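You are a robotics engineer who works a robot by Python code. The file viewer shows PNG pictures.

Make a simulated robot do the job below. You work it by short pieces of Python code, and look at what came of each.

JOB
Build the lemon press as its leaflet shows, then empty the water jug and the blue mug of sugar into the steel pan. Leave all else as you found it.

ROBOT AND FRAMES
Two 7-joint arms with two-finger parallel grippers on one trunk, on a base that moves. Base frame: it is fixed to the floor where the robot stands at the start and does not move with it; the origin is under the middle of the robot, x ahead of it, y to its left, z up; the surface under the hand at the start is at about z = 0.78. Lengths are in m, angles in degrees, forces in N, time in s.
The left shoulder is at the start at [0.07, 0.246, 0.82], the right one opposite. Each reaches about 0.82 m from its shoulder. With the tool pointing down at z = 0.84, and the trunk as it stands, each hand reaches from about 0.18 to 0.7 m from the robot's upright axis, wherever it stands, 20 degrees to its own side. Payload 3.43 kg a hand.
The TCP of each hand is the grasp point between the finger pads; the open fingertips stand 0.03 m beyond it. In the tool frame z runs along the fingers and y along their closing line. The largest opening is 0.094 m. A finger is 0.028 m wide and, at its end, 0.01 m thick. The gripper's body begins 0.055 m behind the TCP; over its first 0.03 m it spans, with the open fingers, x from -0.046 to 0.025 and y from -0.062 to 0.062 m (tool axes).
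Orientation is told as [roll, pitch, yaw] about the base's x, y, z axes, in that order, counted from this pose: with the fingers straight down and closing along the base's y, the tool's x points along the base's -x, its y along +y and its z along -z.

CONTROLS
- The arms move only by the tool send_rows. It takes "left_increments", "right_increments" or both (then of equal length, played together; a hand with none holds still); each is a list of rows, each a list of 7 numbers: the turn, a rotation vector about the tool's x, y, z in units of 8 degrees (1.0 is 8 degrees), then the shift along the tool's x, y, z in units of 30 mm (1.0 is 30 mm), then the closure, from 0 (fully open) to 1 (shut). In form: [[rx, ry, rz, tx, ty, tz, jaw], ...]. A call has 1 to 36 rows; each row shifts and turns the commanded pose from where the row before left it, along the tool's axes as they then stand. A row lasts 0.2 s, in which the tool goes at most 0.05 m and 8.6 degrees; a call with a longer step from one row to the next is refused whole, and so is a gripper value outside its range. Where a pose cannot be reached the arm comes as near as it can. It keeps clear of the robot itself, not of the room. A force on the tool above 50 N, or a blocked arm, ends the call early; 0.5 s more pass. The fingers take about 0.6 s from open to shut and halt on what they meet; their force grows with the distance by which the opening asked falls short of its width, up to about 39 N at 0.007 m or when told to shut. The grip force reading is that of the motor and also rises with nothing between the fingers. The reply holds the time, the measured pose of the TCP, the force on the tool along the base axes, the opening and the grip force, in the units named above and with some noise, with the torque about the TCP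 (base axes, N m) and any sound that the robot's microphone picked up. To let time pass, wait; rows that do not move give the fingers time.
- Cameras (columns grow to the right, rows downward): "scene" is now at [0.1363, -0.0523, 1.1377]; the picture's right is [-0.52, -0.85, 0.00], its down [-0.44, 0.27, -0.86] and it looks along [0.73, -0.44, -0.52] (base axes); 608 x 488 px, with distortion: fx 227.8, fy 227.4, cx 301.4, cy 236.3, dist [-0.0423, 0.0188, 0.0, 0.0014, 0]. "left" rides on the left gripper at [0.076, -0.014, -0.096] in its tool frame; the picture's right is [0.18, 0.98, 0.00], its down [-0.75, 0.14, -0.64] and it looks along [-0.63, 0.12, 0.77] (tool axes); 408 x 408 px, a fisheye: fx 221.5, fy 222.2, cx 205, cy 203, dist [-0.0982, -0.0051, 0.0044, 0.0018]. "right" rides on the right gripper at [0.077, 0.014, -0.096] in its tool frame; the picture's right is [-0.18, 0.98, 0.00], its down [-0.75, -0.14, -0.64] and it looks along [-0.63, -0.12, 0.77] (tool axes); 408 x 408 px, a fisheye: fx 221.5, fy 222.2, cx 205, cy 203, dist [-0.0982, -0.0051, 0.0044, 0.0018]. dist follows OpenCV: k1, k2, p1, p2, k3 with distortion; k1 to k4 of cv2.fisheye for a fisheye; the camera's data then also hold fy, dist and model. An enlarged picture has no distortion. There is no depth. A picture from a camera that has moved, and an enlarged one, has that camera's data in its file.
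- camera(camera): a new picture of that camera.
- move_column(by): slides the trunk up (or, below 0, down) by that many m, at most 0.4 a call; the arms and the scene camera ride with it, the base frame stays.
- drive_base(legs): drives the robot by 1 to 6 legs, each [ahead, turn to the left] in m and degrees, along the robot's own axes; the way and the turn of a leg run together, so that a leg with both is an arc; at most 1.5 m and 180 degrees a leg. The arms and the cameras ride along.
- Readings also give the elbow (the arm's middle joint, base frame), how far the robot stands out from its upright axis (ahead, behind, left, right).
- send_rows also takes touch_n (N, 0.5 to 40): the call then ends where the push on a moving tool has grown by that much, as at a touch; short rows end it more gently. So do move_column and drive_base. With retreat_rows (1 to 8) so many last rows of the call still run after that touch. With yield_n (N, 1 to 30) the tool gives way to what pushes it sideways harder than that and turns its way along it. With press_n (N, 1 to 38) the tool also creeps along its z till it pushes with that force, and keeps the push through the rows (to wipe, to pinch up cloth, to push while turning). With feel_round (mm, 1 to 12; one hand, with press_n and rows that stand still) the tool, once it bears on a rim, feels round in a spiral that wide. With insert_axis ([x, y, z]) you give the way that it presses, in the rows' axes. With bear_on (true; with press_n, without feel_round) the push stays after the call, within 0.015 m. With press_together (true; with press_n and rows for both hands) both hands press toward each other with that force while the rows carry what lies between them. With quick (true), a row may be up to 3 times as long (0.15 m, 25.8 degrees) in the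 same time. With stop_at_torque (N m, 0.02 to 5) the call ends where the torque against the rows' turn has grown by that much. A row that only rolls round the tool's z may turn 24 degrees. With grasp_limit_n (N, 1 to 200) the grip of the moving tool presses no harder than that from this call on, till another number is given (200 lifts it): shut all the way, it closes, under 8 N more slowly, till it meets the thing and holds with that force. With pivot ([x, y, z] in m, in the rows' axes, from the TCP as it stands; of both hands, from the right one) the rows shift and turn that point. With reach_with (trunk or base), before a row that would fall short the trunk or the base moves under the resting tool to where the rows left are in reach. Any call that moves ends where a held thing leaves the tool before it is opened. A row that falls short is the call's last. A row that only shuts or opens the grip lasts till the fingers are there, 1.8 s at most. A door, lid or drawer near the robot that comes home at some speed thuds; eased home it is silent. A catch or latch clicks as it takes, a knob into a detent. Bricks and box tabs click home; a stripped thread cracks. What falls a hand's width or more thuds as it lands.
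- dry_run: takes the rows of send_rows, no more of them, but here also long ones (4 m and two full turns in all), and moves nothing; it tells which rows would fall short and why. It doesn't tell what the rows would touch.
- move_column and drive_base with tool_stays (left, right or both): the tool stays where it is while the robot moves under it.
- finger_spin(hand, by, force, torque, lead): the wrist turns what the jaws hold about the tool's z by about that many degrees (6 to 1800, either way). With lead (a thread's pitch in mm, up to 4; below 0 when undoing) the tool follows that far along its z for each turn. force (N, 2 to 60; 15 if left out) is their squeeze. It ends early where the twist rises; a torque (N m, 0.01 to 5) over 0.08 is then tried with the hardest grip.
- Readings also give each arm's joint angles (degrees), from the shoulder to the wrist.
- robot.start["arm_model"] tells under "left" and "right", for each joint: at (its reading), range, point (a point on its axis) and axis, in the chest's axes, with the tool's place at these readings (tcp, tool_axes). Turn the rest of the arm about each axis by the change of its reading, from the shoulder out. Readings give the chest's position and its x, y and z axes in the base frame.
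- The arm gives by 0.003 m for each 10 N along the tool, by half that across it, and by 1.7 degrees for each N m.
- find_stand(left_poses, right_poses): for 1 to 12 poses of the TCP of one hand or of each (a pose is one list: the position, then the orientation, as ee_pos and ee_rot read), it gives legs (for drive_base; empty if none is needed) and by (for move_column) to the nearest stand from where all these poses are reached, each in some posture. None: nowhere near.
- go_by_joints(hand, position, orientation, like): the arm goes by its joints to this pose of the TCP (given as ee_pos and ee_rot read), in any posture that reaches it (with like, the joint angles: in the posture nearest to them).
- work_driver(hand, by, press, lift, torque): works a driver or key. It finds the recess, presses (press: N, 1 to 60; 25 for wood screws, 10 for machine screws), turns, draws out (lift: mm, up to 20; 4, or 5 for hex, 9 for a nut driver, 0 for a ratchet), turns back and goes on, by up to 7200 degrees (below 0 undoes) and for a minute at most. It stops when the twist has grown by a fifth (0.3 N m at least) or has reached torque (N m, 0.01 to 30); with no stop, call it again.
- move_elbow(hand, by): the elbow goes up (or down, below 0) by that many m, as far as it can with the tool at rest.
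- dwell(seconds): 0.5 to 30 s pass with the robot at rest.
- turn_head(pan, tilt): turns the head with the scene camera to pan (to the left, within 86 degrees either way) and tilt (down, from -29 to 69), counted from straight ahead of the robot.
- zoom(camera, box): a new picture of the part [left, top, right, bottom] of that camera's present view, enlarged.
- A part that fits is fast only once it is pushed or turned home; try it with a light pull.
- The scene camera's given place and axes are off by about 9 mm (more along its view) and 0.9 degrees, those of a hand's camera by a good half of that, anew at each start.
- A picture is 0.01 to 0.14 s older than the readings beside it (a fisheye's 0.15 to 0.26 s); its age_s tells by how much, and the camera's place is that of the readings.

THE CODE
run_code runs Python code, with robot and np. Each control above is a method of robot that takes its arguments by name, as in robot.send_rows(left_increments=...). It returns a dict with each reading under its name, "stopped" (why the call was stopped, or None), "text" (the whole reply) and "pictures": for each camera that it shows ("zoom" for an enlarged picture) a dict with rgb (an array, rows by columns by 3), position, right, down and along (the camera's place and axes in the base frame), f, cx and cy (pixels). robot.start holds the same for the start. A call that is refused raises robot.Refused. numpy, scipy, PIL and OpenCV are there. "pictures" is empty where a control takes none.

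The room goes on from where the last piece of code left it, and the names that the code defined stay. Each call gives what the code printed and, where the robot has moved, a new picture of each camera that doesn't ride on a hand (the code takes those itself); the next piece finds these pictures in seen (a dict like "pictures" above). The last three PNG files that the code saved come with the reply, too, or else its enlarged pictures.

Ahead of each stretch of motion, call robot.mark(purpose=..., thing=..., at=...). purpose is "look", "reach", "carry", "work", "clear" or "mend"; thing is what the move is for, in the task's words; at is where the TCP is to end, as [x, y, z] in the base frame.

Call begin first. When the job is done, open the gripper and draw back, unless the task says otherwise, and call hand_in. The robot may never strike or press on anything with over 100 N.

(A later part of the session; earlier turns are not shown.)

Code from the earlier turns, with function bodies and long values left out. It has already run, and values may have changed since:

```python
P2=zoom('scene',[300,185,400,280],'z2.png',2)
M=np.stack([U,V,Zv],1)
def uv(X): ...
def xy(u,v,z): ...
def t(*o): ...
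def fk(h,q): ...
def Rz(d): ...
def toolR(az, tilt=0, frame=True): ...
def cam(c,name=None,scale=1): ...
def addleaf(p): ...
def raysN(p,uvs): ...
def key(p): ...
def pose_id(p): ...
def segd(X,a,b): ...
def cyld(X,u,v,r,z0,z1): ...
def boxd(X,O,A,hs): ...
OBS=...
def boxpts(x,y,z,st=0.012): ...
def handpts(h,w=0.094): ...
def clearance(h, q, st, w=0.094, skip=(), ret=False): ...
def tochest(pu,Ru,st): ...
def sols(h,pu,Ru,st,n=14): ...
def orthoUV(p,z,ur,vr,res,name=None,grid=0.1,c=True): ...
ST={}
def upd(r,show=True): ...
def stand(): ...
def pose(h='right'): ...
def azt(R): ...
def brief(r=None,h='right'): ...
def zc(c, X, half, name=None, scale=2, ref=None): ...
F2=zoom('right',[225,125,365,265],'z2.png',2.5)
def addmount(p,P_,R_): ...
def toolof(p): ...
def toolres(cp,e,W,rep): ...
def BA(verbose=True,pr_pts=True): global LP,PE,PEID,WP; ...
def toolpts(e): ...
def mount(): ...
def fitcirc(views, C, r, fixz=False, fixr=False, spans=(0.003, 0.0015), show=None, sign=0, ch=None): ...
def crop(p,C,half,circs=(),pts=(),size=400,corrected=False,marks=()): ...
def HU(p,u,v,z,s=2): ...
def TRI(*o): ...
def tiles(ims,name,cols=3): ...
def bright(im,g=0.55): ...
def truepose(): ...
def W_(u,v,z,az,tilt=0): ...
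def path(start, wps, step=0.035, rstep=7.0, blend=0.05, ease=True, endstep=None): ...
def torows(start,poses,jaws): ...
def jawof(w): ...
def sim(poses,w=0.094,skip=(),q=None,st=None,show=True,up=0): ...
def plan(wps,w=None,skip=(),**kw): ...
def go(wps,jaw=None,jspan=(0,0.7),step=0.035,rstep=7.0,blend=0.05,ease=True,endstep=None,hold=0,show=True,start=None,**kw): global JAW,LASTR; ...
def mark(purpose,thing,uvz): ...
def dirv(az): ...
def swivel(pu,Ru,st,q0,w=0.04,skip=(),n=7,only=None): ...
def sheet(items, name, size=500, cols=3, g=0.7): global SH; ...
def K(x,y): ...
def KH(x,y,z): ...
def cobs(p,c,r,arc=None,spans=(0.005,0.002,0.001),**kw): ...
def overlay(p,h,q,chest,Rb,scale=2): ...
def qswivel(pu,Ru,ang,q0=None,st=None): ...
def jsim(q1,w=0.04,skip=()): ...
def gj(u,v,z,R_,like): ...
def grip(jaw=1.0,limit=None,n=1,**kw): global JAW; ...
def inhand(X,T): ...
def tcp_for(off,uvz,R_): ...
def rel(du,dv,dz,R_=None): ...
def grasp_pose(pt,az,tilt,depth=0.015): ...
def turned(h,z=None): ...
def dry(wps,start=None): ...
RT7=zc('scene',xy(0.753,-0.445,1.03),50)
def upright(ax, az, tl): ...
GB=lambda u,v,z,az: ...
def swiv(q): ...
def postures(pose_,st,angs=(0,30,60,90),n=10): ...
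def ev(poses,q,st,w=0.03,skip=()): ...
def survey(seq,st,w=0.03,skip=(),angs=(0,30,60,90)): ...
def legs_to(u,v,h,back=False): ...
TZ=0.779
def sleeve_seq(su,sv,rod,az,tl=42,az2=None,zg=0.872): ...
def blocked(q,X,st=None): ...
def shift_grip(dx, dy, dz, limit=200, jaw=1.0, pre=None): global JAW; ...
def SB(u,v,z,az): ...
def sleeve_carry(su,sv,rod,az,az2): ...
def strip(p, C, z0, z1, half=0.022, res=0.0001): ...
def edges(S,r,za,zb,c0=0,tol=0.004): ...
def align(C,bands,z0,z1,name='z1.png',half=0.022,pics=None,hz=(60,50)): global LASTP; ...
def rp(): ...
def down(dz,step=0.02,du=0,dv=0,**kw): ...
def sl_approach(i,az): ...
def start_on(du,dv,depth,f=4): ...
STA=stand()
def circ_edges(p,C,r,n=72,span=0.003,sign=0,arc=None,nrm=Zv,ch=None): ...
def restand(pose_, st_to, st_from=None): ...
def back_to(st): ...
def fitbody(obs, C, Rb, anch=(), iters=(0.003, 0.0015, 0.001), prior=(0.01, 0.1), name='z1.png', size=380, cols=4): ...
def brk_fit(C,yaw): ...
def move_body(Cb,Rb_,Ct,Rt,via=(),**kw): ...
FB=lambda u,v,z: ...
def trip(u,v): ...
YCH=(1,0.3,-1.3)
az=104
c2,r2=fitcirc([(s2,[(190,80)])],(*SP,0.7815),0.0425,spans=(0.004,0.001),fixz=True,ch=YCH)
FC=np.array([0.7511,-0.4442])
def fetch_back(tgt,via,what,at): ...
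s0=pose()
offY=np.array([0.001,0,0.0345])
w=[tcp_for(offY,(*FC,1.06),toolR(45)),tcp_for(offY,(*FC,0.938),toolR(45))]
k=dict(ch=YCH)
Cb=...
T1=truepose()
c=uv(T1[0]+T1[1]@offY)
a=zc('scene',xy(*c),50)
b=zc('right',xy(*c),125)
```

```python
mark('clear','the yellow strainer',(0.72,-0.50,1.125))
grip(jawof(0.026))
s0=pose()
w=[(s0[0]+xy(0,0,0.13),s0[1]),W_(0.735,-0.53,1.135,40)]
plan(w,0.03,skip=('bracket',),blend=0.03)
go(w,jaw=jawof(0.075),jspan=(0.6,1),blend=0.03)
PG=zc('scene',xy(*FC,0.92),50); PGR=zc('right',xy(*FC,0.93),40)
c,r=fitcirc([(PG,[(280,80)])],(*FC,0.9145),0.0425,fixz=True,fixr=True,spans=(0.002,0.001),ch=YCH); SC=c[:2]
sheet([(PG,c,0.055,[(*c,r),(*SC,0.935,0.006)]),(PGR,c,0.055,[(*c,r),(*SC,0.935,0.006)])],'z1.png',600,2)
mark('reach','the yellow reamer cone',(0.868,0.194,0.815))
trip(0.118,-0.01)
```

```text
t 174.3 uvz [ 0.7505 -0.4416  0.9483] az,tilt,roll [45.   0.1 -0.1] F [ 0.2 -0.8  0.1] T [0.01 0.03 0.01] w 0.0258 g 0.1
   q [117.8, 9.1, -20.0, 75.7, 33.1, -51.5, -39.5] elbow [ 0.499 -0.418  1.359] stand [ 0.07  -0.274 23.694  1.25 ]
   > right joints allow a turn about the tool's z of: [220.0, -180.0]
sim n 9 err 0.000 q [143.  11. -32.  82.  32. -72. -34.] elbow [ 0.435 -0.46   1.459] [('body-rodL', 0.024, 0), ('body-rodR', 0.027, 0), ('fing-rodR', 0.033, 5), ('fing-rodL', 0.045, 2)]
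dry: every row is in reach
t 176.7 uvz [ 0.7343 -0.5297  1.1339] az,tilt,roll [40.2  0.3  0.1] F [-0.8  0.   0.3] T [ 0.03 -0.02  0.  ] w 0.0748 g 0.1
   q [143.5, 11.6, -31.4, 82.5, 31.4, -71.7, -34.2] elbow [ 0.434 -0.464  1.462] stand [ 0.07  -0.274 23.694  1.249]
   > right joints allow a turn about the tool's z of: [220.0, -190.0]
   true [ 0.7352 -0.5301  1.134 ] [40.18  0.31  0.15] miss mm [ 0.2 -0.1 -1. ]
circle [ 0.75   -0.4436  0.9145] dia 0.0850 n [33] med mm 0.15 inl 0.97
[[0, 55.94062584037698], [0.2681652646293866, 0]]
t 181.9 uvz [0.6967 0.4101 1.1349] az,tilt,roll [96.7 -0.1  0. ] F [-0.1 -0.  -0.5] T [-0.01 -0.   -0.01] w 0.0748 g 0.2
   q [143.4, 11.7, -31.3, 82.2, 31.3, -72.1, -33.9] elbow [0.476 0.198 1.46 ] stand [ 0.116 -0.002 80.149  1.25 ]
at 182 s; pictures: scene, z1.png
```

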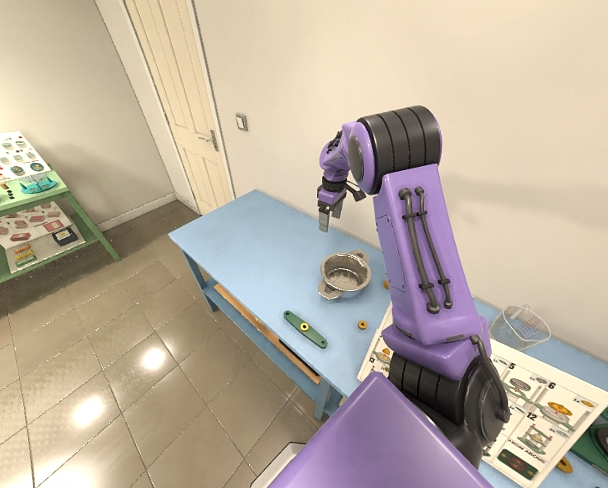

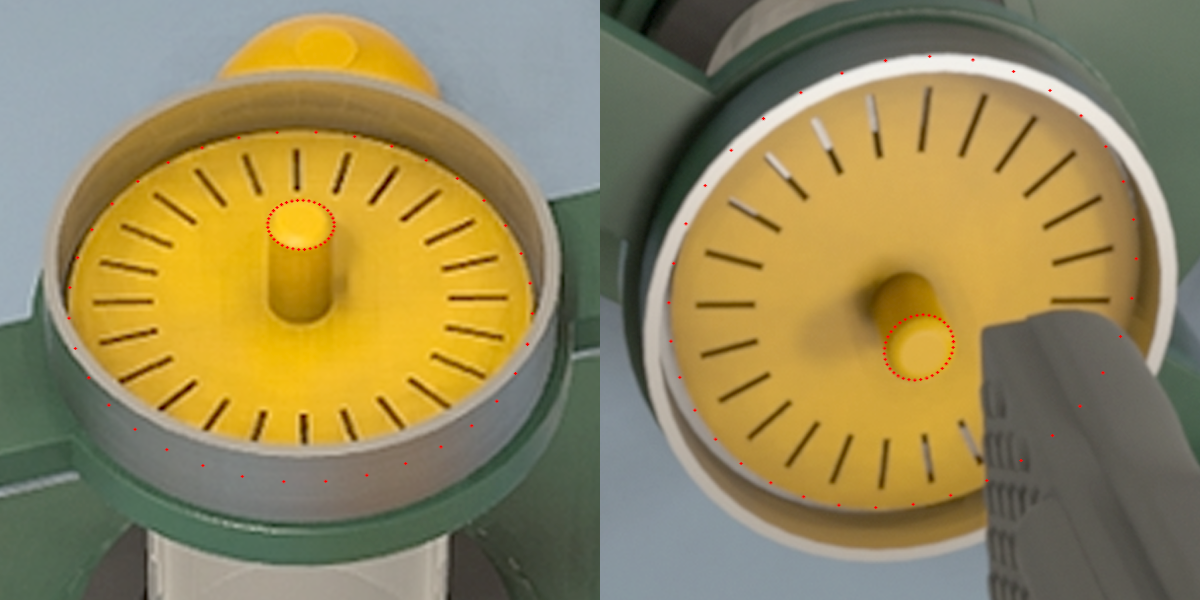

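```python
PN11=zc('scene',xy(0.77,0.335,0.84),50); PR11=zc('right',xy(0.77,0.335,0.86),75); RM11=zc('right',xy(0.868,0.194,0.80),34); NA11=zc('scene',xy(0.56,0.28,0.79),60)
sheet([(PN11,(0.77,0.335,0.85),0.13),(PR11,(0.77,0.335,0.85),0.13),(P2,(0.77,0.335,0.85),0.13),(RM11,(0.868,0.194,0.80),0.04),(P2,(0.868,0.194,0.80),0.04),(F2,(0.868,0.194,0.80),0.04)],'z1.png',500,3,g=0.9)
```

```text
at 182 s; pictures: z1.png
```

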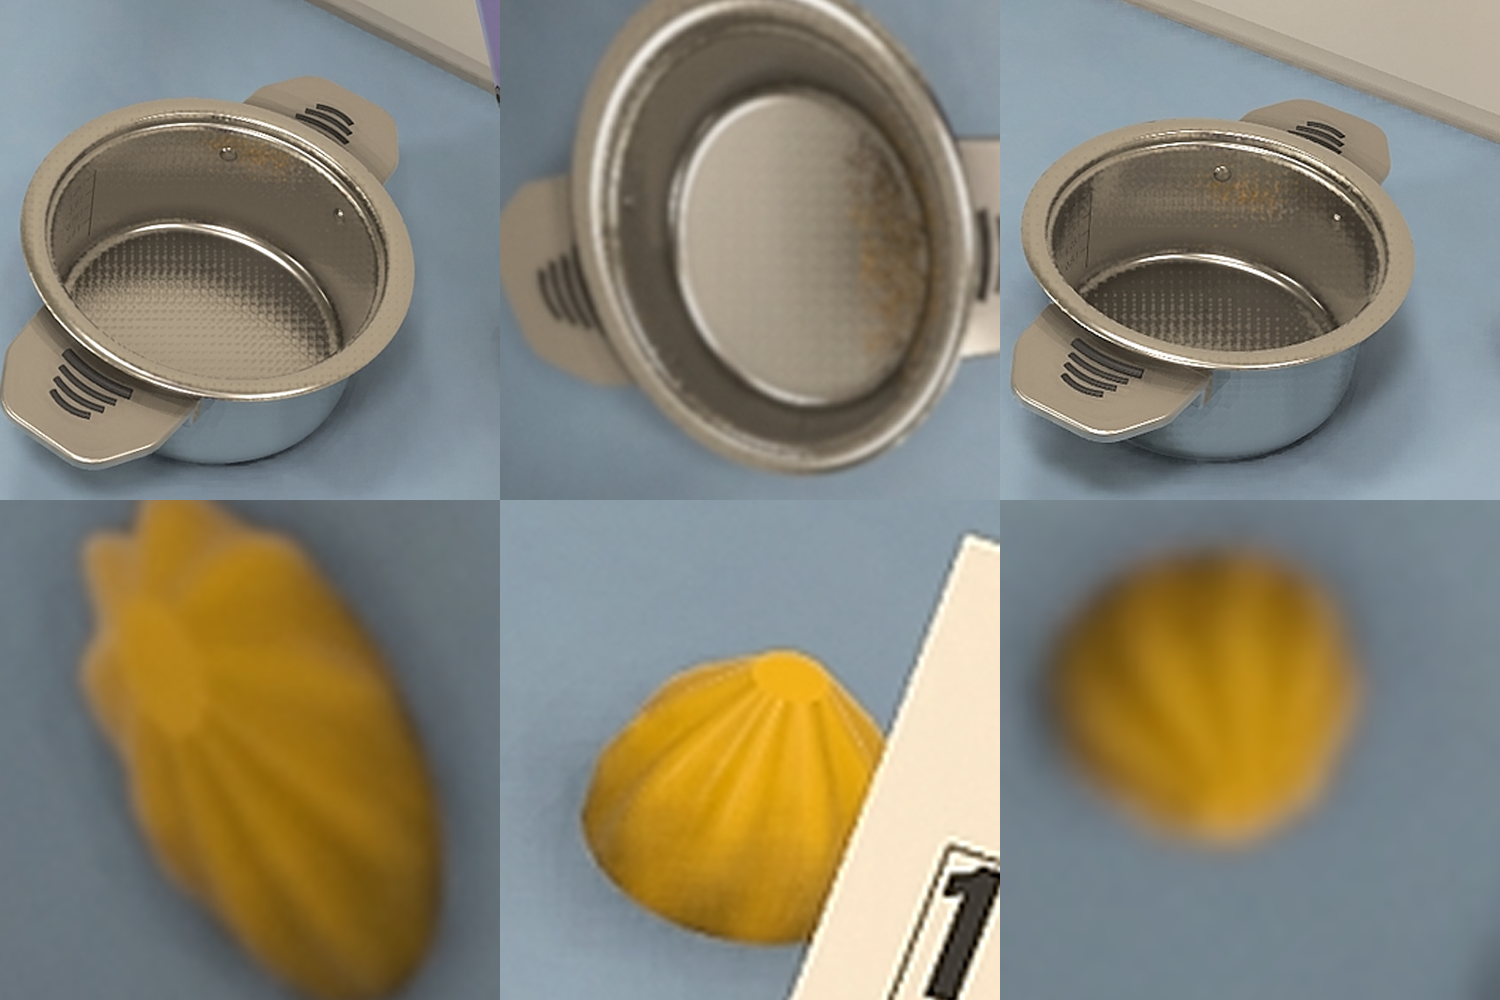

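```python
rt=TRI(K(163,668),K(789,676)); print(rt)
pc=TRI(K(218,249),K(775,226),K(1218,243)); print(pc)
PANC,PANR=fitcirc([(PN11,[(60,120),(220,300)]),(P2,[(60,120),(220,300)]),(PR11,[(40,120),(220,300)])],pc[0],0.094,spans=(0.008,0.003,0.002))
rt=rt[0]
sheet([(PN11,PANC,0.13,[(*PANC,PANR),(*PANC,0.075)]),(PR11,PANC,0.13,[(*PANC,PANR),(*PANC,0.075)]),(P2,rt-[0,0,0.02],0.04,[(*rt,0.005),(*rt[:2],TZ,0.025)])],'z1.png',500,3,g=0.9)
OBS['pan']=lambda X: np.minimum(cyld(X,*PANC[:2],PANR,TZ,PANC[2]),segd(X,(0.66,0.365,0.85),(0.89,0.30,0.85))-0.035)
az=95
w=[W_(0.82,0.25,1.08,az),W_(*rt[:2],0.99,az),W_(*rt[:2],0.865,az)]
q=plan(w,0.075); sim(path(w[-1],[W_(*rt[:2],0.812,az)]),0.075,q=q)
```

```text
(array([0.8702, 0.1919, 0.8158]), array([0.0008, 0.0008]))
(array([0.7462, 0.3364, 0.8703]), array([0.0052, 0.0111, 0.0059]))
circle [0.7502 0.3398 0.8693] dia 0.1852 n [30, 25, 34] med mm 0.39 inl 0.64
sim n 15 err 0.000 q [116.  57. -26.  64.  18. -47. -67.] elbow [0.641 0.125 1.291] [('fing-pan', 0.057, 13), ('body-pan', 0.061, 14), ('body-back', 0.088, 14), ('fing-back', 0.098, 11)]
dry: every row is in reach
sim n 4 err 0.000 q [ 98.  59. -11.  55.  19. -46. -68.] elbow [0.644 0.127 1.241] [('body-pan', 0.029, 3), ('fing-pan', 0.057, 0), ('cam-pan', 0.065, 3), ('arm-pan', 0.067, 3)]
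at 182 s; pictures: scene, z1.png
```

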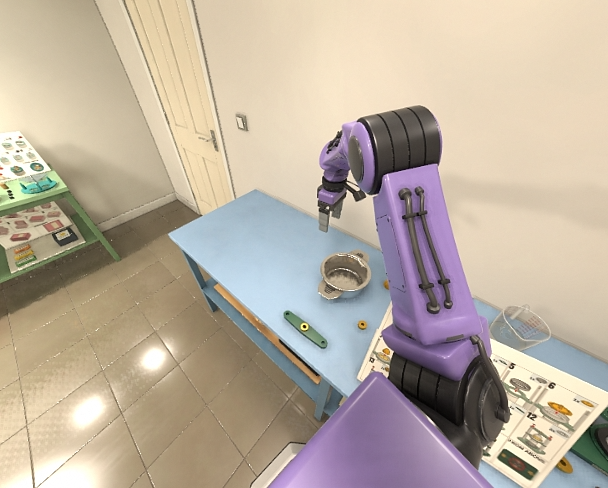

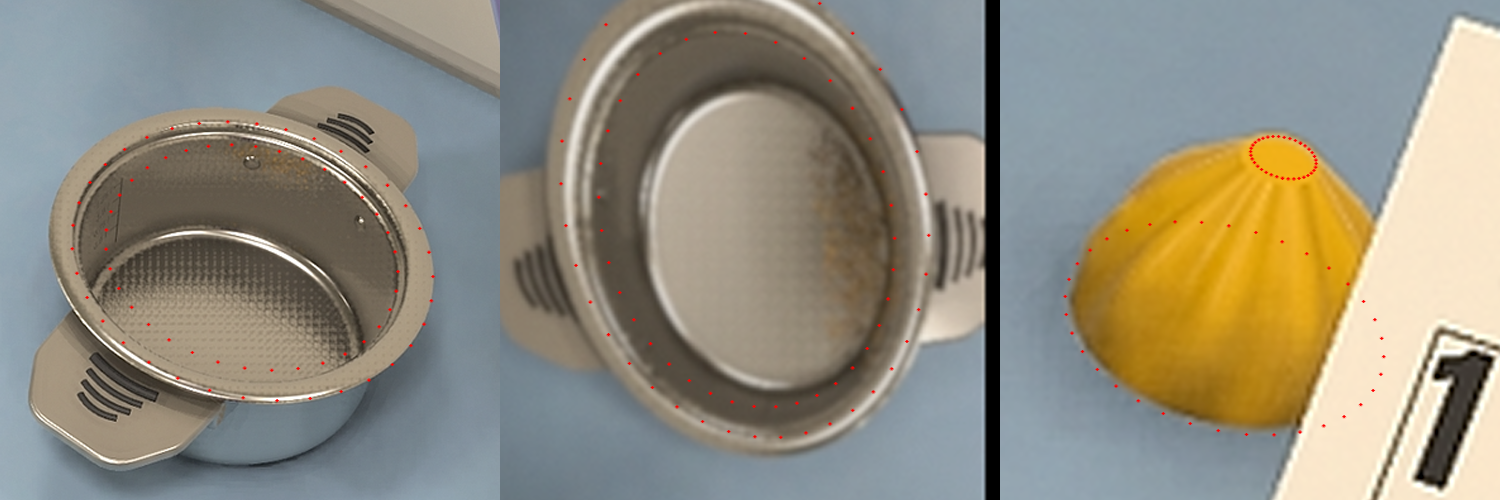

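```python
go(w,step=0.04)
a=zc('right',xy(*rt)-xy(0,0,0.02),65)
c,r=fitcirc([(a,[(195,355)])],(*rt[:2],TZ+0.001),0.0235,fixz=True,spans=(0.004,0.002),ch=YCH)
sheet([(a,rt-[0,0,0.02],0.04,[(*rt,0.0055),(*c,r)])],'z1.png',700,1,g=0.9)
```

```text
t 185.3 uvz [0.8712 0.1939 0.8641] az,tilt,roll [95.2 -0.2  0.2] F [-0.1 -0.  -0.2] T [0.02 0.03 0.01] w 0.0748 g 0.1
   q [115.6, 57.1, -25.0, 63.3, 16.6, -47.0, -66.5] elbow [0.64  0.122 1.291] stand [ 0.117 -0.002 80.144  1.251]
   > right joints allow a turn about the tool's z of: [260.0, -150.0]
   true [0.8729 0.1918 0.8646] [95.08 -0.13  0.07] miss mm [ 2.7 -0.1 -0.4]
circle [0.8724 0.1905 0.78  ] dia 0.0473 n [33] med mm 0.07 inl 0.97
at 185 s; pictures: scene, z1.png
```

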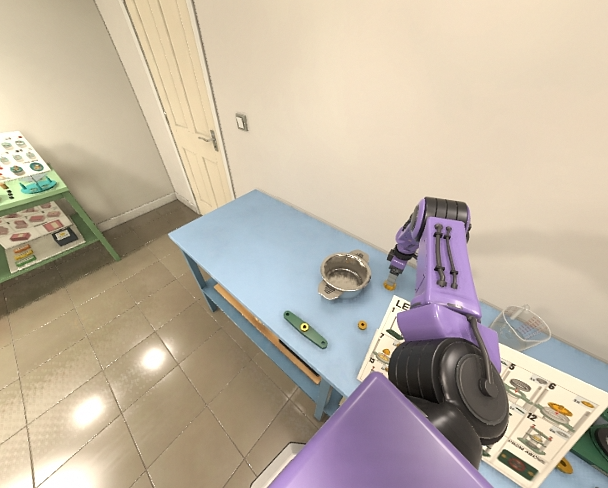

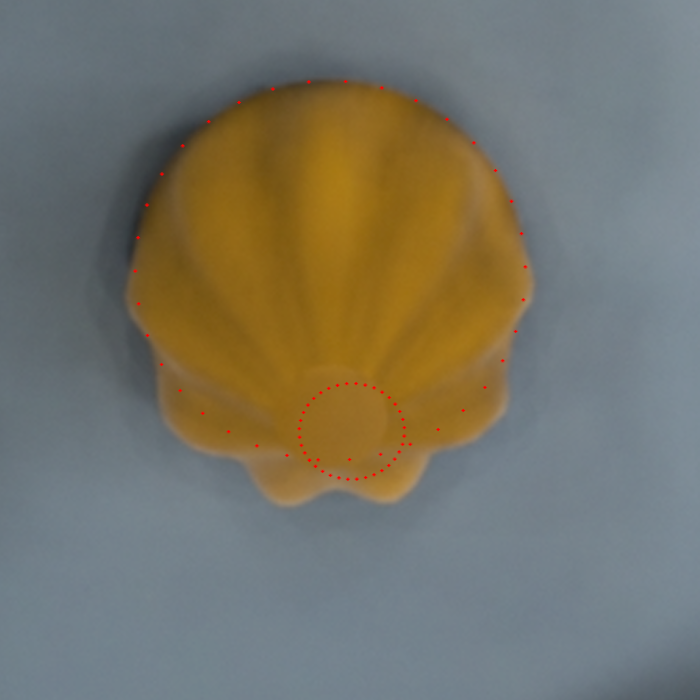

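```python
go([W_(*c[:2],0.8118,az)],step=0.018,endstep=0.003,jaw=jawof(0.06)); grip(1.0,22)
T0=truepose(); s0=pose()
a=zc('right',xy(*c)+xy(0,0,0.015),75); RM0=a
offR=inhand(xy(c[0],c[1],TZ),T0); print(offR)
sheet([(a,c+[0,0,0.015],0.04,[(*c,r),(*c[:2],0.816,0.0055)])],'z1.png',700,1,g=0.8)
```

```text
t 187.0 uvz [0.8687 0.1913 0.8118] az,tilt,roll [95.3 -0.  -0.3] F [-0.7 -0.4  0.8] T [0.01 0.03 0.01] w 0.0605 g 0.1
   q [98.6, 59.4, -11.2, 55.7, 17.6, -44.9, -67.9] elbow [0.645 0.125 1.246] stand [ 0.116 -0.002 80.149  1.251]
   > right joints allow a turn about the tool's z of: [250.0, -130.0]
   true [0.8696 0.19   0.8112] [95.11  0.09 -0.31] miss mm [-2.8 -0.5 -0.6]
t 188.1 uvz [0.869  0.1913 0.8121] az,tilt,roll [95.3 -0.  -0.3] F [0.1 0.3 0.5] T [-0.03 -0.    0.03] w 0.0483 g 19.4
   q [98.6, 59.4, -11.1, 55.5, 17.6, -45.0, -67.9] elbow [0.645 0.125 1.246] stand [ 0.116 -0.002 80.149  1.251]
   > right joints allow a turn about the tool's z of: [250.0, -130.0]
[-0.0001 -0.0023  0.0325]
at 188 s; pictures: scene, z1.png
```

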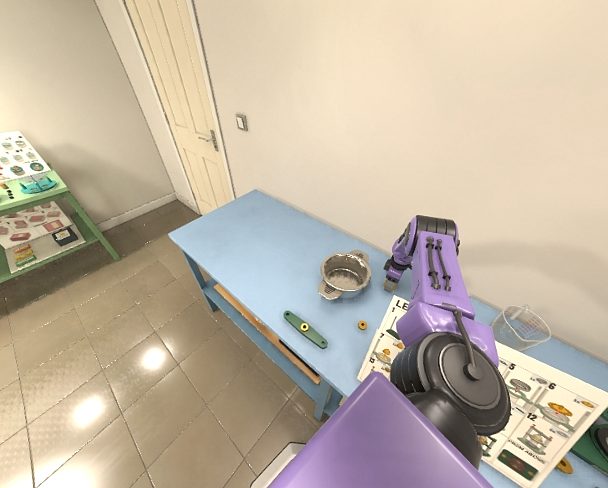

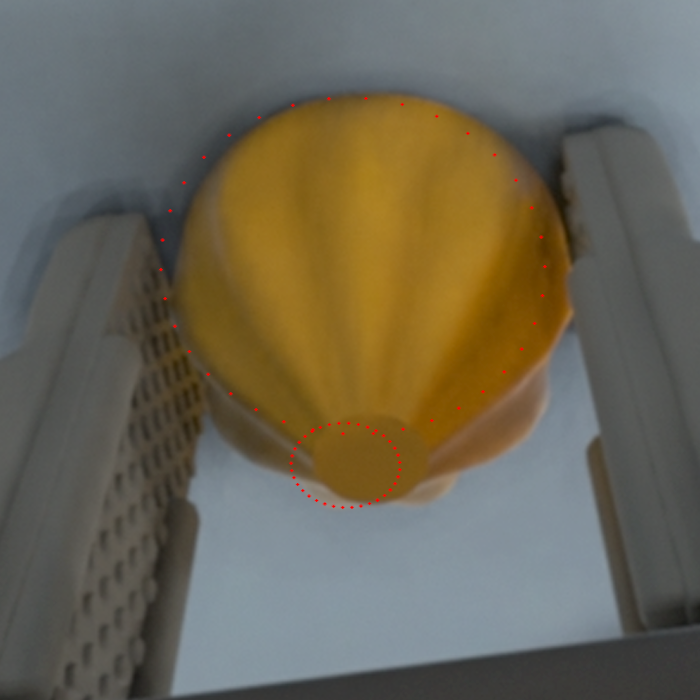

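```python
offR=np.array([0.0005,0,0.0325])
fetch_back(W_(*SC,1.12,45),[(s0[0]+xy(0,0,0.17),s0[1])],'the yellow reamer cone',(*SC,0.948))
w=[tcp_for(offR,(*SC,1.06),toolR(45)),tcp_for(offR,(*SC,0.946),toolR(45))]
print(uv(pose()[0]))
if ST['right_width']>0.045:
    go(w)
    T1=truepose(); c=uv(T1[0]+T1[1]@offR)
    a=zc('scene',xy(*c),50); b=zc('right',xy(*c),100)
    cs=[(*c,0.024),(*uv(T1[0]+T1[1]@(offR-[0,0,0.037])),0.0055),(*SC,0.9145,0.006),(*SC,0.9145,0.0425),(*FC,0.9265,0.047)]
    sheet([(a,c,0.06,cs),(b,c,0.06,cs)],'z1.png',750,2)
```

```text
car [0.6339 0.4676 1.12  ] [100.807   0.      0.   ]
sim n 18 err 0.000 q [140.   8. -22.  80.  29. -71. -27.] elbow [0.457 0.219 1.45 ] [('body-pan', 0.037, 0), ('fing-pan', 0.058, 1), ('cam-pan', 0.076, 0), ('arm-pan', 0.078, 0)]
dry: every row is in reach
[[-0.2813831906848737, 0], [0, -55.80700888469816]]
t 196.9 uvz [ 0.7512 -0.433   1.1205] az,tilt,roll [45.1 -0.   0.1] F [-0.8  0.3 -0.4] T [-0.03 -0.01  0.03] w 0.0483 g 19.3
   q [139.2, 7.8, -22.3, 79.1, 29.9, -71.3, -27.6] elbow [ 0.446 -0.426  1.45 ] stand [ 0.07  -0.274 24.784  1.251]
[ 0.7512 -0.433   1.1205]
t 199.0 uvz [ 0.7473 -0.4444  0.9779] az,tilt,roll [45.1  0.1  0.1] F [-0.5  0.4  0.5] T [-0.01 -0.    0.01] w 0.0483 g 19.6
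   q [124.0, 12.6, -18.5, 79.5, 26.0, -52.0, -36.1] elbow [ 0.493 -0.432  1.384] stand [ 0.07  -0.274 24.779  1.251]
   > right joints allow a turn about the tool's z of: [220.0, -180.0]
   true [ 0.7496 -0.4445  0.9774] [45.09  0.12  0.15] miss mm [-0.7 -1.3 -1.1]
at 199 s; pictures: scene, z1.png
```

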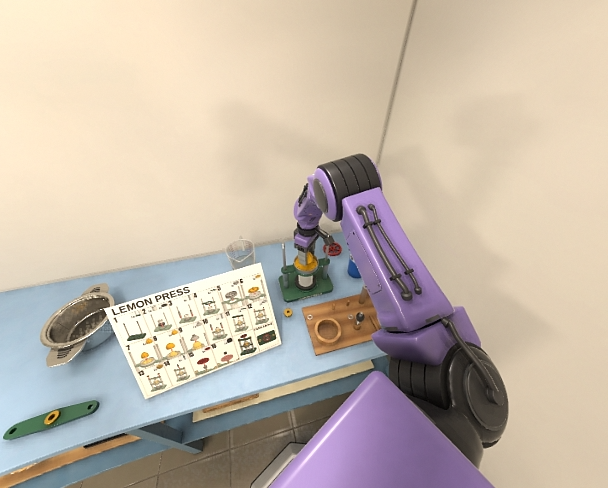

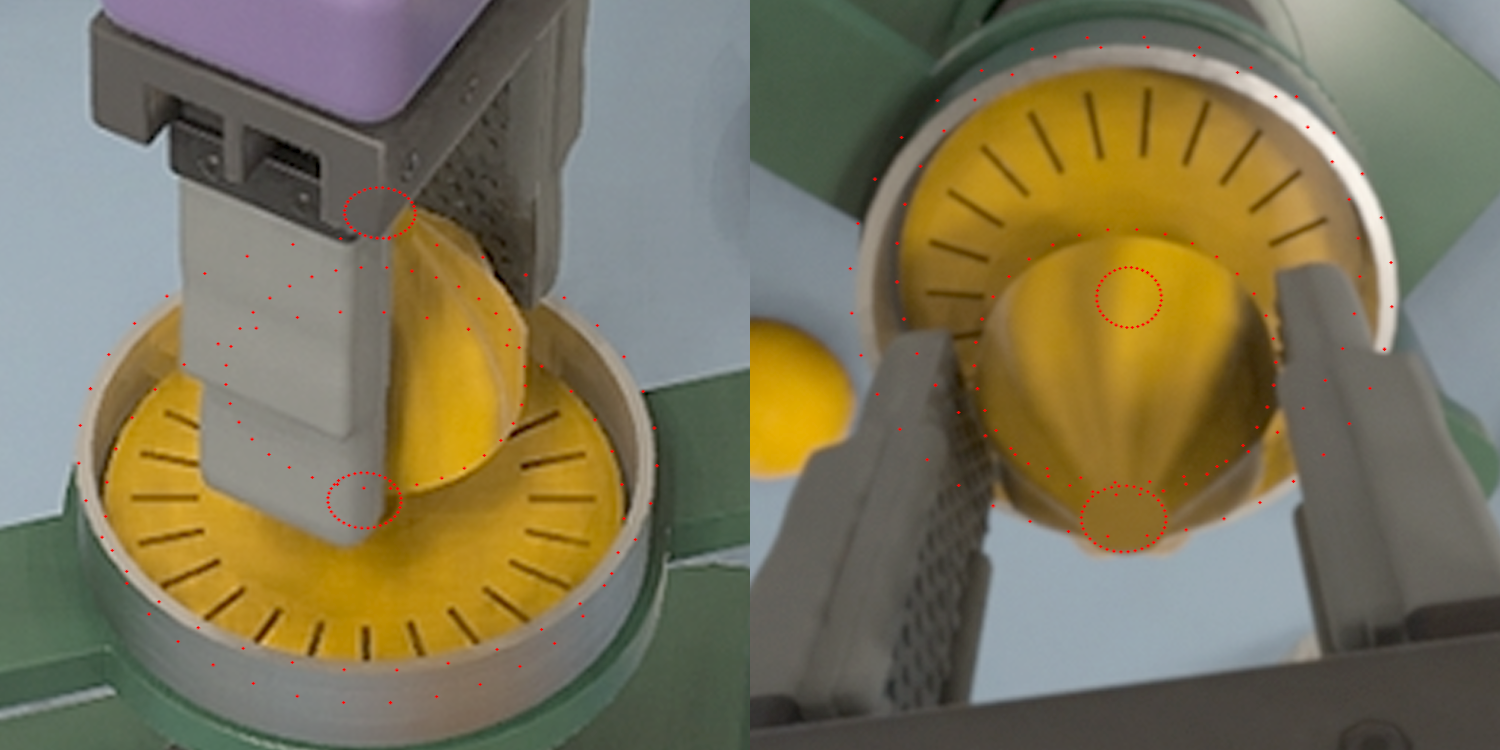

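```python
cf,_=fitcirc([(b,[(115,335)])],(FC[0]+0.001,FC[1]+0.001,0.9265),0.047,fixz=True,fixr=True,spans=(0.0018,0.001))
cs_,_=fitcirc([(b,[(120,180),(270,325)])],(SC[0]+0.001,SC[1]+0.001,0.9145),0.0425,fixz=True,fixr=True,spans=(0.0018,0.001),ch=YCH)
cr,_=fitcirc([(b,[(150,300)])],c+[0.0007,0.0007,0],0.024,fixz=True,fixr=True,spans=(0.0018,0.001))
cf2,_=fitcirc([(a,[(60,290)])],(FC[0]+0.001,FC[1],0.9265),0.047,fixz=True,fixr=True,spans=(0.0015,0.001))
cr2,_=fitcirc([(a,[(190,290)])],c,0.024,fixz=True,fixr=True,spans=(0.0018,0.001))
sheet([(a,c,0.06,[(*cf2,0.047),(*cr2,0.024)]),(b,c,0.06,[(*cf,0.047),(*cr,0.024)])],'z1.png',750,2)
```

```text
circle [ 0.7516 -0.4428  0.9265] dia 0.0940 n [34] med mm 0.14 inl 1.00
circle [ 0.7515 -0.442   0.9145] dia 0.0850 n [20] med mm 0.26 inl 0.80
circle [ 0.7502 -0.4438  0.9449] dia 0.0480 n [27] med mm 0.11 inl 1.00
circle [ 0.7507 -0.4437  0.9265] dia 0.0940 n [45] med mm 0.10 inl 0.96
circle [ 0.7479 -0.4442  0.9449] dia 0.0480 n [16] med mm 0.14 inl 0.94
at 199 s; pictures: z1.png
```

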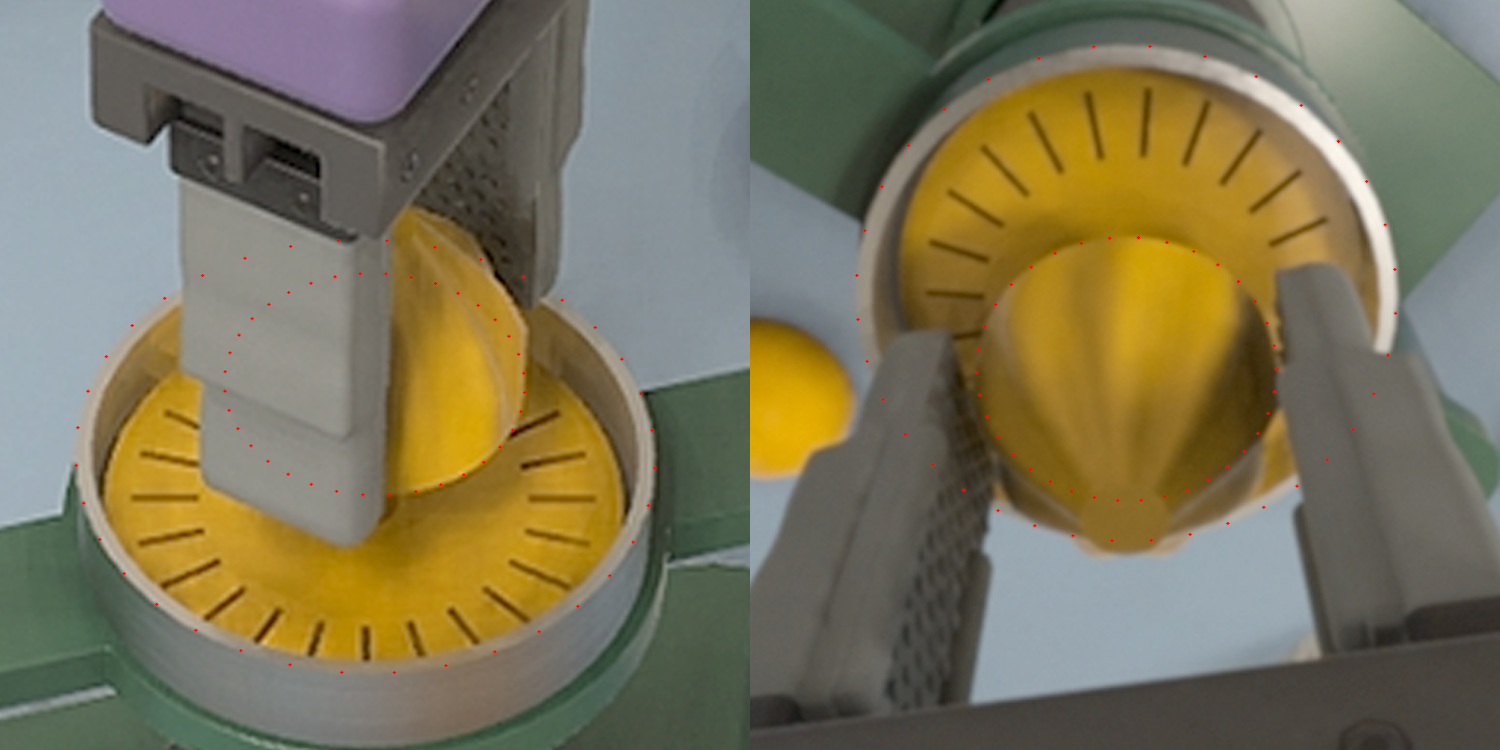

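```python
mark('work','the yellow reamer cone',(*SC,0.947))
r=start_on(0.0012,0.0011,0.038,3)
T1=truepose(); c=uv(T1[0]+T1[1]@offR); print(c)
a=zc('scene',xy(*c),50); b=zc('right',xy(*c),100)
sheet([(a,c+[0,0,0.015],0.06),(b,c+[0,0,0.015],0.05)],'z1.png',650,2)
```

```text
t 201.5 uvz [ 0.7513 -0.4419  0.9494] az,tilt,roll [45.1  0.   0. ] F [-0.2  0.2  1.1] T [ 0.01 -0.02  0.01] w 0.0483 g 19.1
   q [119.5, 13.3, -17.1, 76.8, 25.7, -50.0, -36.4] elbow [ 0.501 -0.429  1.362] stand [ 0.07  -0.274 24.779  1.251]
   STOPPED: stopped in row 10 (right hand): the force on the tool changed by as much as was asked; the commanded pose now lies on the row's line, as far along as the tool got
   > right joints allow a turn about the tool's z of: [220.0, -180.0]
   > stopped in row 10 (right hand): the force on the tool changed by as much as was asked; the commanded pose now lies on the row's line, as far along as the tool got
   true [ 0.7504 -0.443   0.9498] [45.07  0.01  0.04] miss mm [1.9 0.3 9.9]
[ 0.75   -0.4433  0.9173]
at 201 s; pictures: scene, z1.png
```

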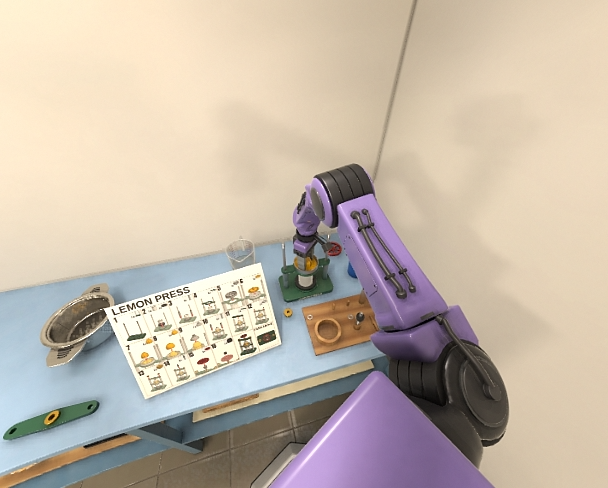

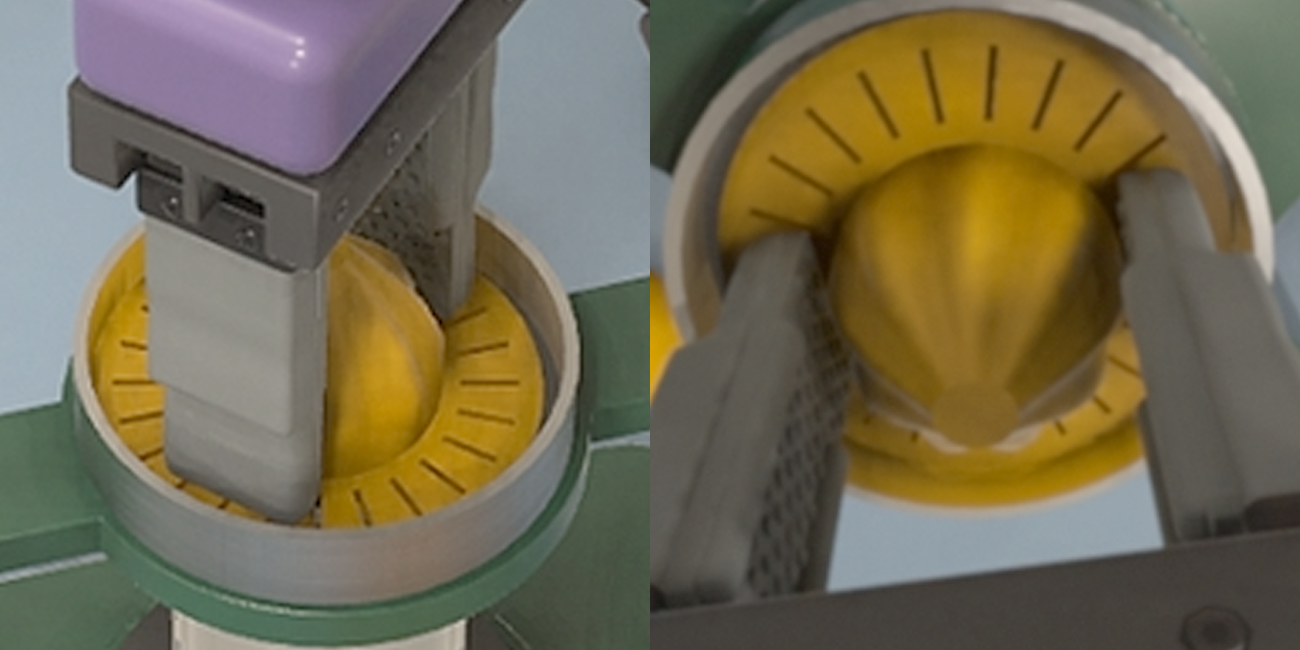

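```python
down(0.006,step=0.002,ease=False,touch_n=8)
T1=truepose(); c=uv(T1[0]+T1[1]@offR); print(c)
b=zc('right',xy(*c),100); a=zc('scene',xy(*c),50)
sheet([(a,c+[0,0,0.015],0.06),(b,c+[0,0,0.015],0.05)],'z1.png',650,2)
```

```text
t 202.8 uvz [ 0.7525 -0.4417  0.9482] az,tilt,roll [45.1  0.   0. ] F [-1.9 -0.1  3.2] T [-0.03 -0.01 -0.01] w 0.0483 g 19.4
   q [119.3, 13.4, -17.1, 76.4, 25.6, -50.2, -36.2] elbow [ 0.505 -0.43   1.365] stand [ 0.07  -0.274 24.779  1.251]
   STOPPED: stopped in row 3 (right hand): the force on the tool changed by as much as was asked; the commanded pose now lies on the row's line, as far along as the tool got
   > right joints allow a turn about the tool's z of: [220.0, -180.0]
   > stopped in row 3 (right hand): the force on the tool changed by as much as was asked; the commanded pose now lies on the row's line, as far along as the tool got
   true [ 0.7528 -0.4418  0.9492] [45.02 -0.04 -0.  ] miss mm [1.5 0.1 5.8]
[ 0.7524 -0.4422  0.9167]
at 203 s; pictures: scene, z1.png
```

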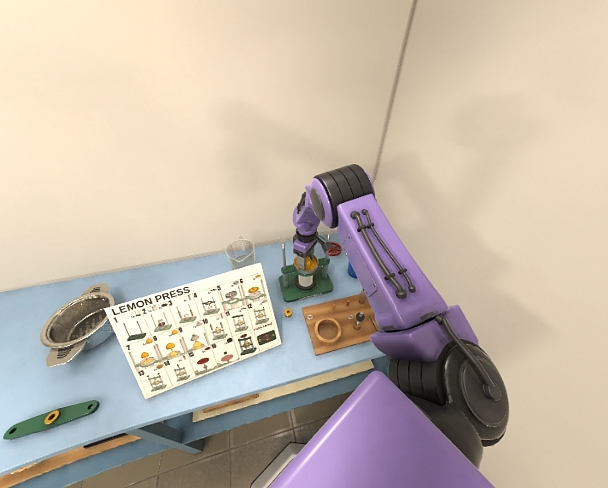

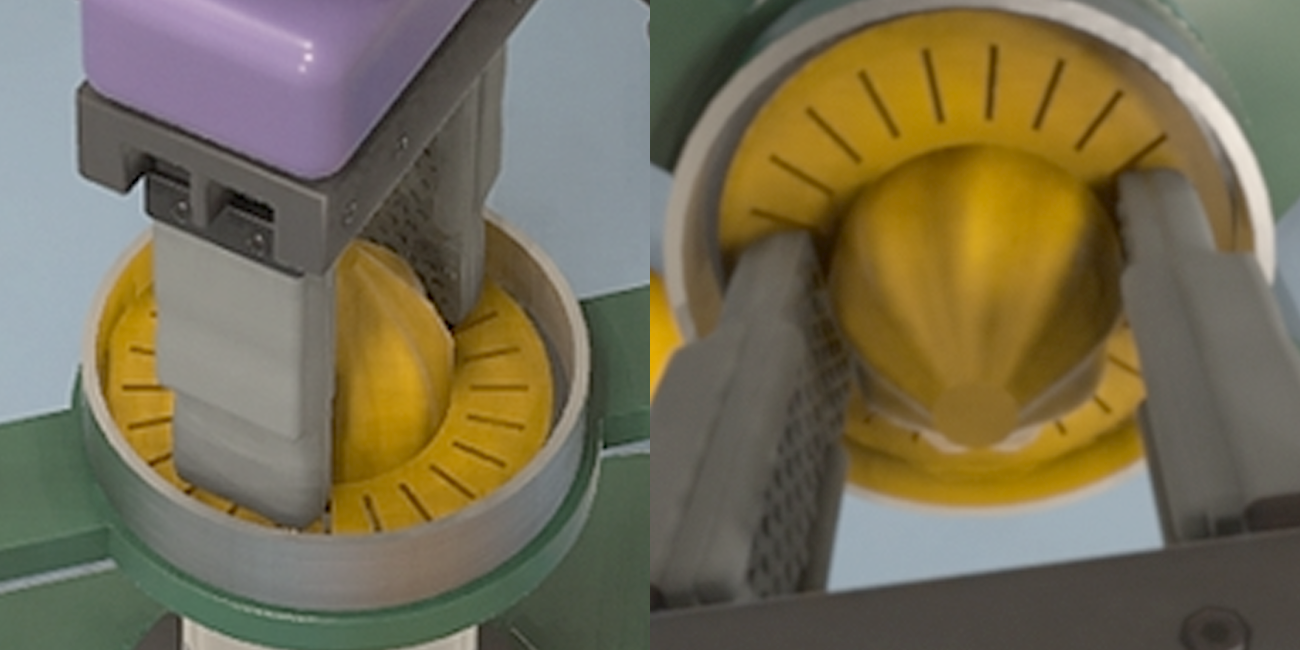

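```python
mark('clear','the yellow reamer cone',(0.75,-0.46,1.125))
grip(jawof(0.057))
s0=pose()
go([(s0[0]+xy(0,0,0.13),s0[1]),W_(0.745,-0.49,1.13,35)],jaw=jawof(0.08),jspan=(0.5,1),blend=0.03)
RS=zc('scene',xy(*SC,0.93),50); RR=zc('right',xy(*SC,0.93),40)
sheet([(RS,(*SC,0.93),0.055),(RR,(*SC,0.93),0.055),(RT7,(0.906,-0.4946,0.795),0.04,[(0.906,-0.4946,TZ,0.028),(0.906,-0.4946,0.8125,0.006)])],'z1.png',500,3)
OBS['stack']=lambda X: np.minimum(cyld(X,*SC,0.047,0.9,0.927),cyld(X,*SC,0.024,0.9,0.953))
LM=np.array([0.9062,-0.4946]); stL=(0.125,-0.42,60,1.25)
P_,R_,_,_=fk('right',ST['right_joint angles']); p1=(M@(Rz(60)@P_+[*stL[:2],1.25]),M@Rz(60)@R_); print(uv(p1[0]),azt(p1[1]))
for az in (45,20):
    print(ev(path(p1,[W_(*LM,1.13,az),W_(*LM,0.812,az)],blend=0.05),np.array(ST['right_joint angles']),stL,0.08))
```

```text
t 203.4 uvz [ 0.7512 -0.4417  0.9464] az,tilt,roll [45.1  0.   0. ] F [-0.1  0.2  0.3] T [0.02 0.03 0.01] w 0.057 g 0.1
   q [119.2, 13.3, -17.0, 76.5, 25.6, -49.9, -36.3] elbow [ 0.505 -0.43   1.365] stand [ 0.07  -0.274 24.784  1.251]
   > right joints allow a turn about the tool's z of: [220.0, -180.0]
t 205.7 uvz [ 0.7423 -0.4899  1.1307] az,tilt,roll [35.2  0.4  0. ] F [ 0.1 -0.2 -1. ] T [-0.04  0.02 -0.01] w 0.0802 g 0.1
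   q [143.1, 11.5, -27.2, 82.1, 28.7, -70.8, -23.7] elbow [ 0.438 -0.453  1.461] stand [ 0.07  -0.274 24.784  1.25 ]
   > right joints allow a turn about the tool's z of: [210.0, -200.0]
   true [ 0.7437 -0.4915  1.1302] [35.05  0.39 -0.  ] miss mm [-1.3 -1.5  0.2]
[ 0.7993 -0.2089  1.1294] [70.3024  0.3777  0.0754]
('err 0.000 q6min 48 lim (18, 1) clr 0.040 cam-bracket sw -7..-5', array([ 94.7166,  57.7375, -10.7727,  51.5392,  22.8794, -48.247 , -38.2171]))
('err 0.000 q6min 48 lim (21, 1) clr 0.016 cam-bracket sw -13..-7', array([ 93.4936,  54.8321, -15.4533,  51.5345,  31.8038, -49.0274, -16.7736]))
at 206 s; pictures: scene, z1.png
```

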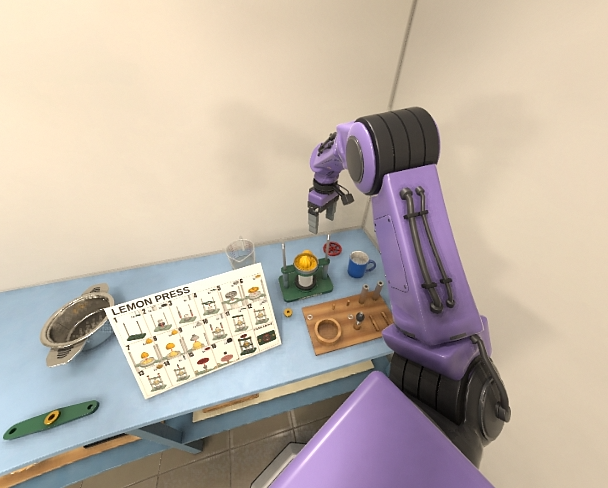

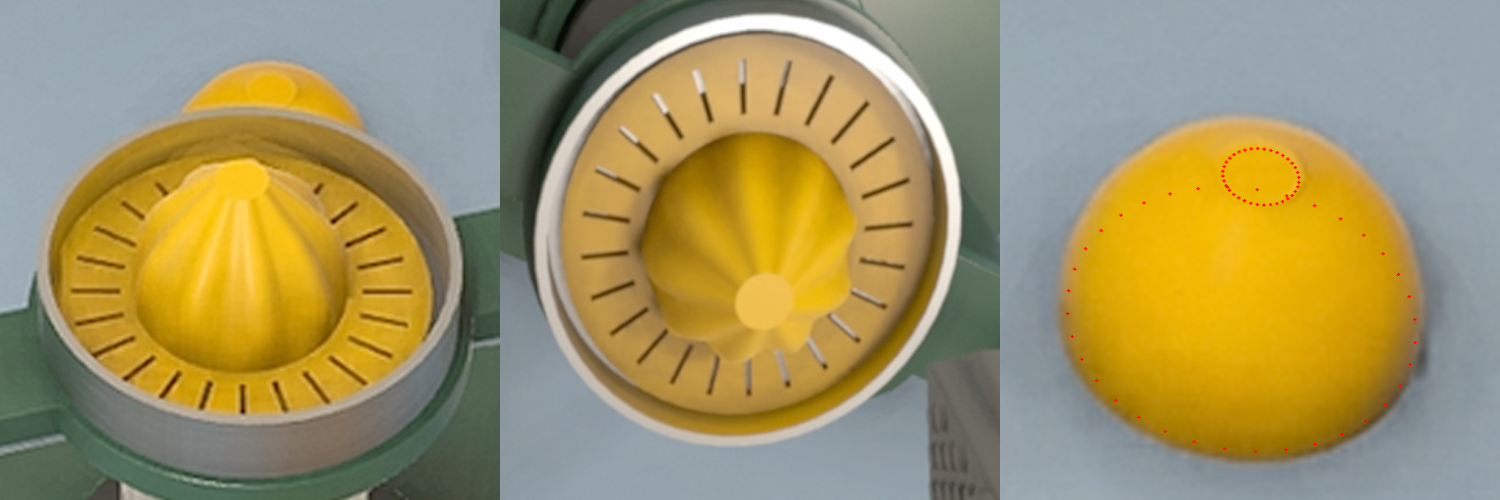

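```python
RTIP=TRI(K(243,181),K(763,301)); print(RTIP); RTIP=RTIP[0]
mark('reach','the lemon half',(*LM,0.812))
back_to(stL)
az=50
w=[W_(*LM,1.13,az),W_(*LM,0.865,az)]
plan(w,0.08,blend=0.08)
```

```text
(array([ 0.7524, -0.4418,  0.9507]), array([0.0006, 0.0006]))
[[0, 85.768400082769], [-0.15590452276841374, 0], [0, -50.55274651686662]]
t 213.4 uvz [ 0.7981 -0.2118  1.1294] az,tilt,roll [69.6  0.2  0. ] F [1.  0.5 0.8] T [ 0.04 -0.01  0.02] w 0.0802 g 0.0
   q [143.0, 11.4, -27.2, 82.1, 28.7, -70.9, -23.1] elbow [ 0.529 -0.356  1.461] stand [ 0.124 -0.42  59.761  1.252]
sim n 18 err 0.000 q [112.  56. -24.  61.  19. -49. -42.] elbow [ 0.661 -0.479  1.284] [('body-bracket', 0.047, 17), ('body-stack', 0.05, 17), ('body-back', 0.052, 10), ('cam-rodR', 0.052, 14)]
dry: every row is in reach
at 213 s; pictures: scene
```

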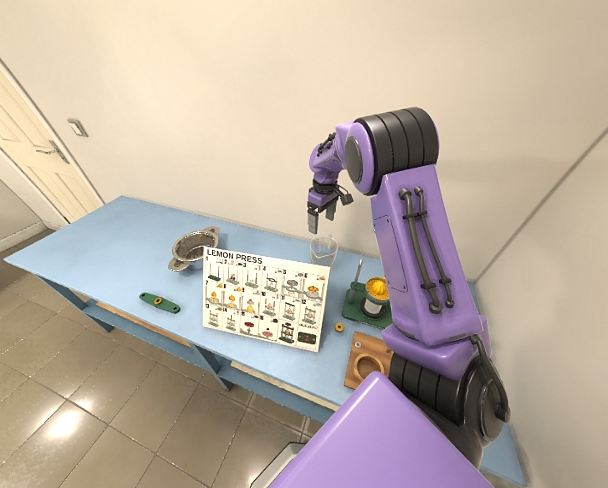

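```python
JR12=zc('right',xy(0.91,-0.205,0.88),80); JS12=zc('scene',xy(0.9,-0.205,0.9),50); KR12=zc('right',xy(0.766,-0.244,0.785),34)
go(w,step=0.04,blend=0.08)
a=zc('right',xy(*LM,0.795),70); WH12=zc('right',xy(0.9216,-0.6268,0.79),60); MG12=cam('right')
c,r=fitcirc([(a,[(150,320)])],(*LM,TZ+0.001),0.029,fixz=True,spans=(0.004,0.002),ch=YCH)
sheet([(a,(*LM,0.795),0.04,[(*c,r),(*c[:2],0.813,0.006)]),(JR12,(0.91,-0.205,0.88),0.12)],'z1.png',700,2,g=0.9)
```

```text
t 217.3 uvz [ 0.9053 -0.4922  0.8674] az,tilt,roll [49.8  0.2  0. ] F [-0.2 -0.2 -0.5] T [-0.05 -0.02 -0.01] w 0.0802 g 0.0
   q [113.7, 56.6, -23.6, 61.1, 18.1, -48.6, -41.0] elbow [ 0.659 -0.477  1.287] stand [ 0.124 -0.42  59.773  1.251]
   > right joints allow a turn about the tool's z of: [230.0, -160.0]
   true [ 0.9054 -0.495   0.8666] [49.89  0.13  0.01] miss mm [-0.8 -0.4  1.6]
circle [ 0.9049 -0.4946  0.78  ] dia 0.0583 n [35] med mm 0.14 inl 0.94
at 217 s; pictures: scene, z1.png
```

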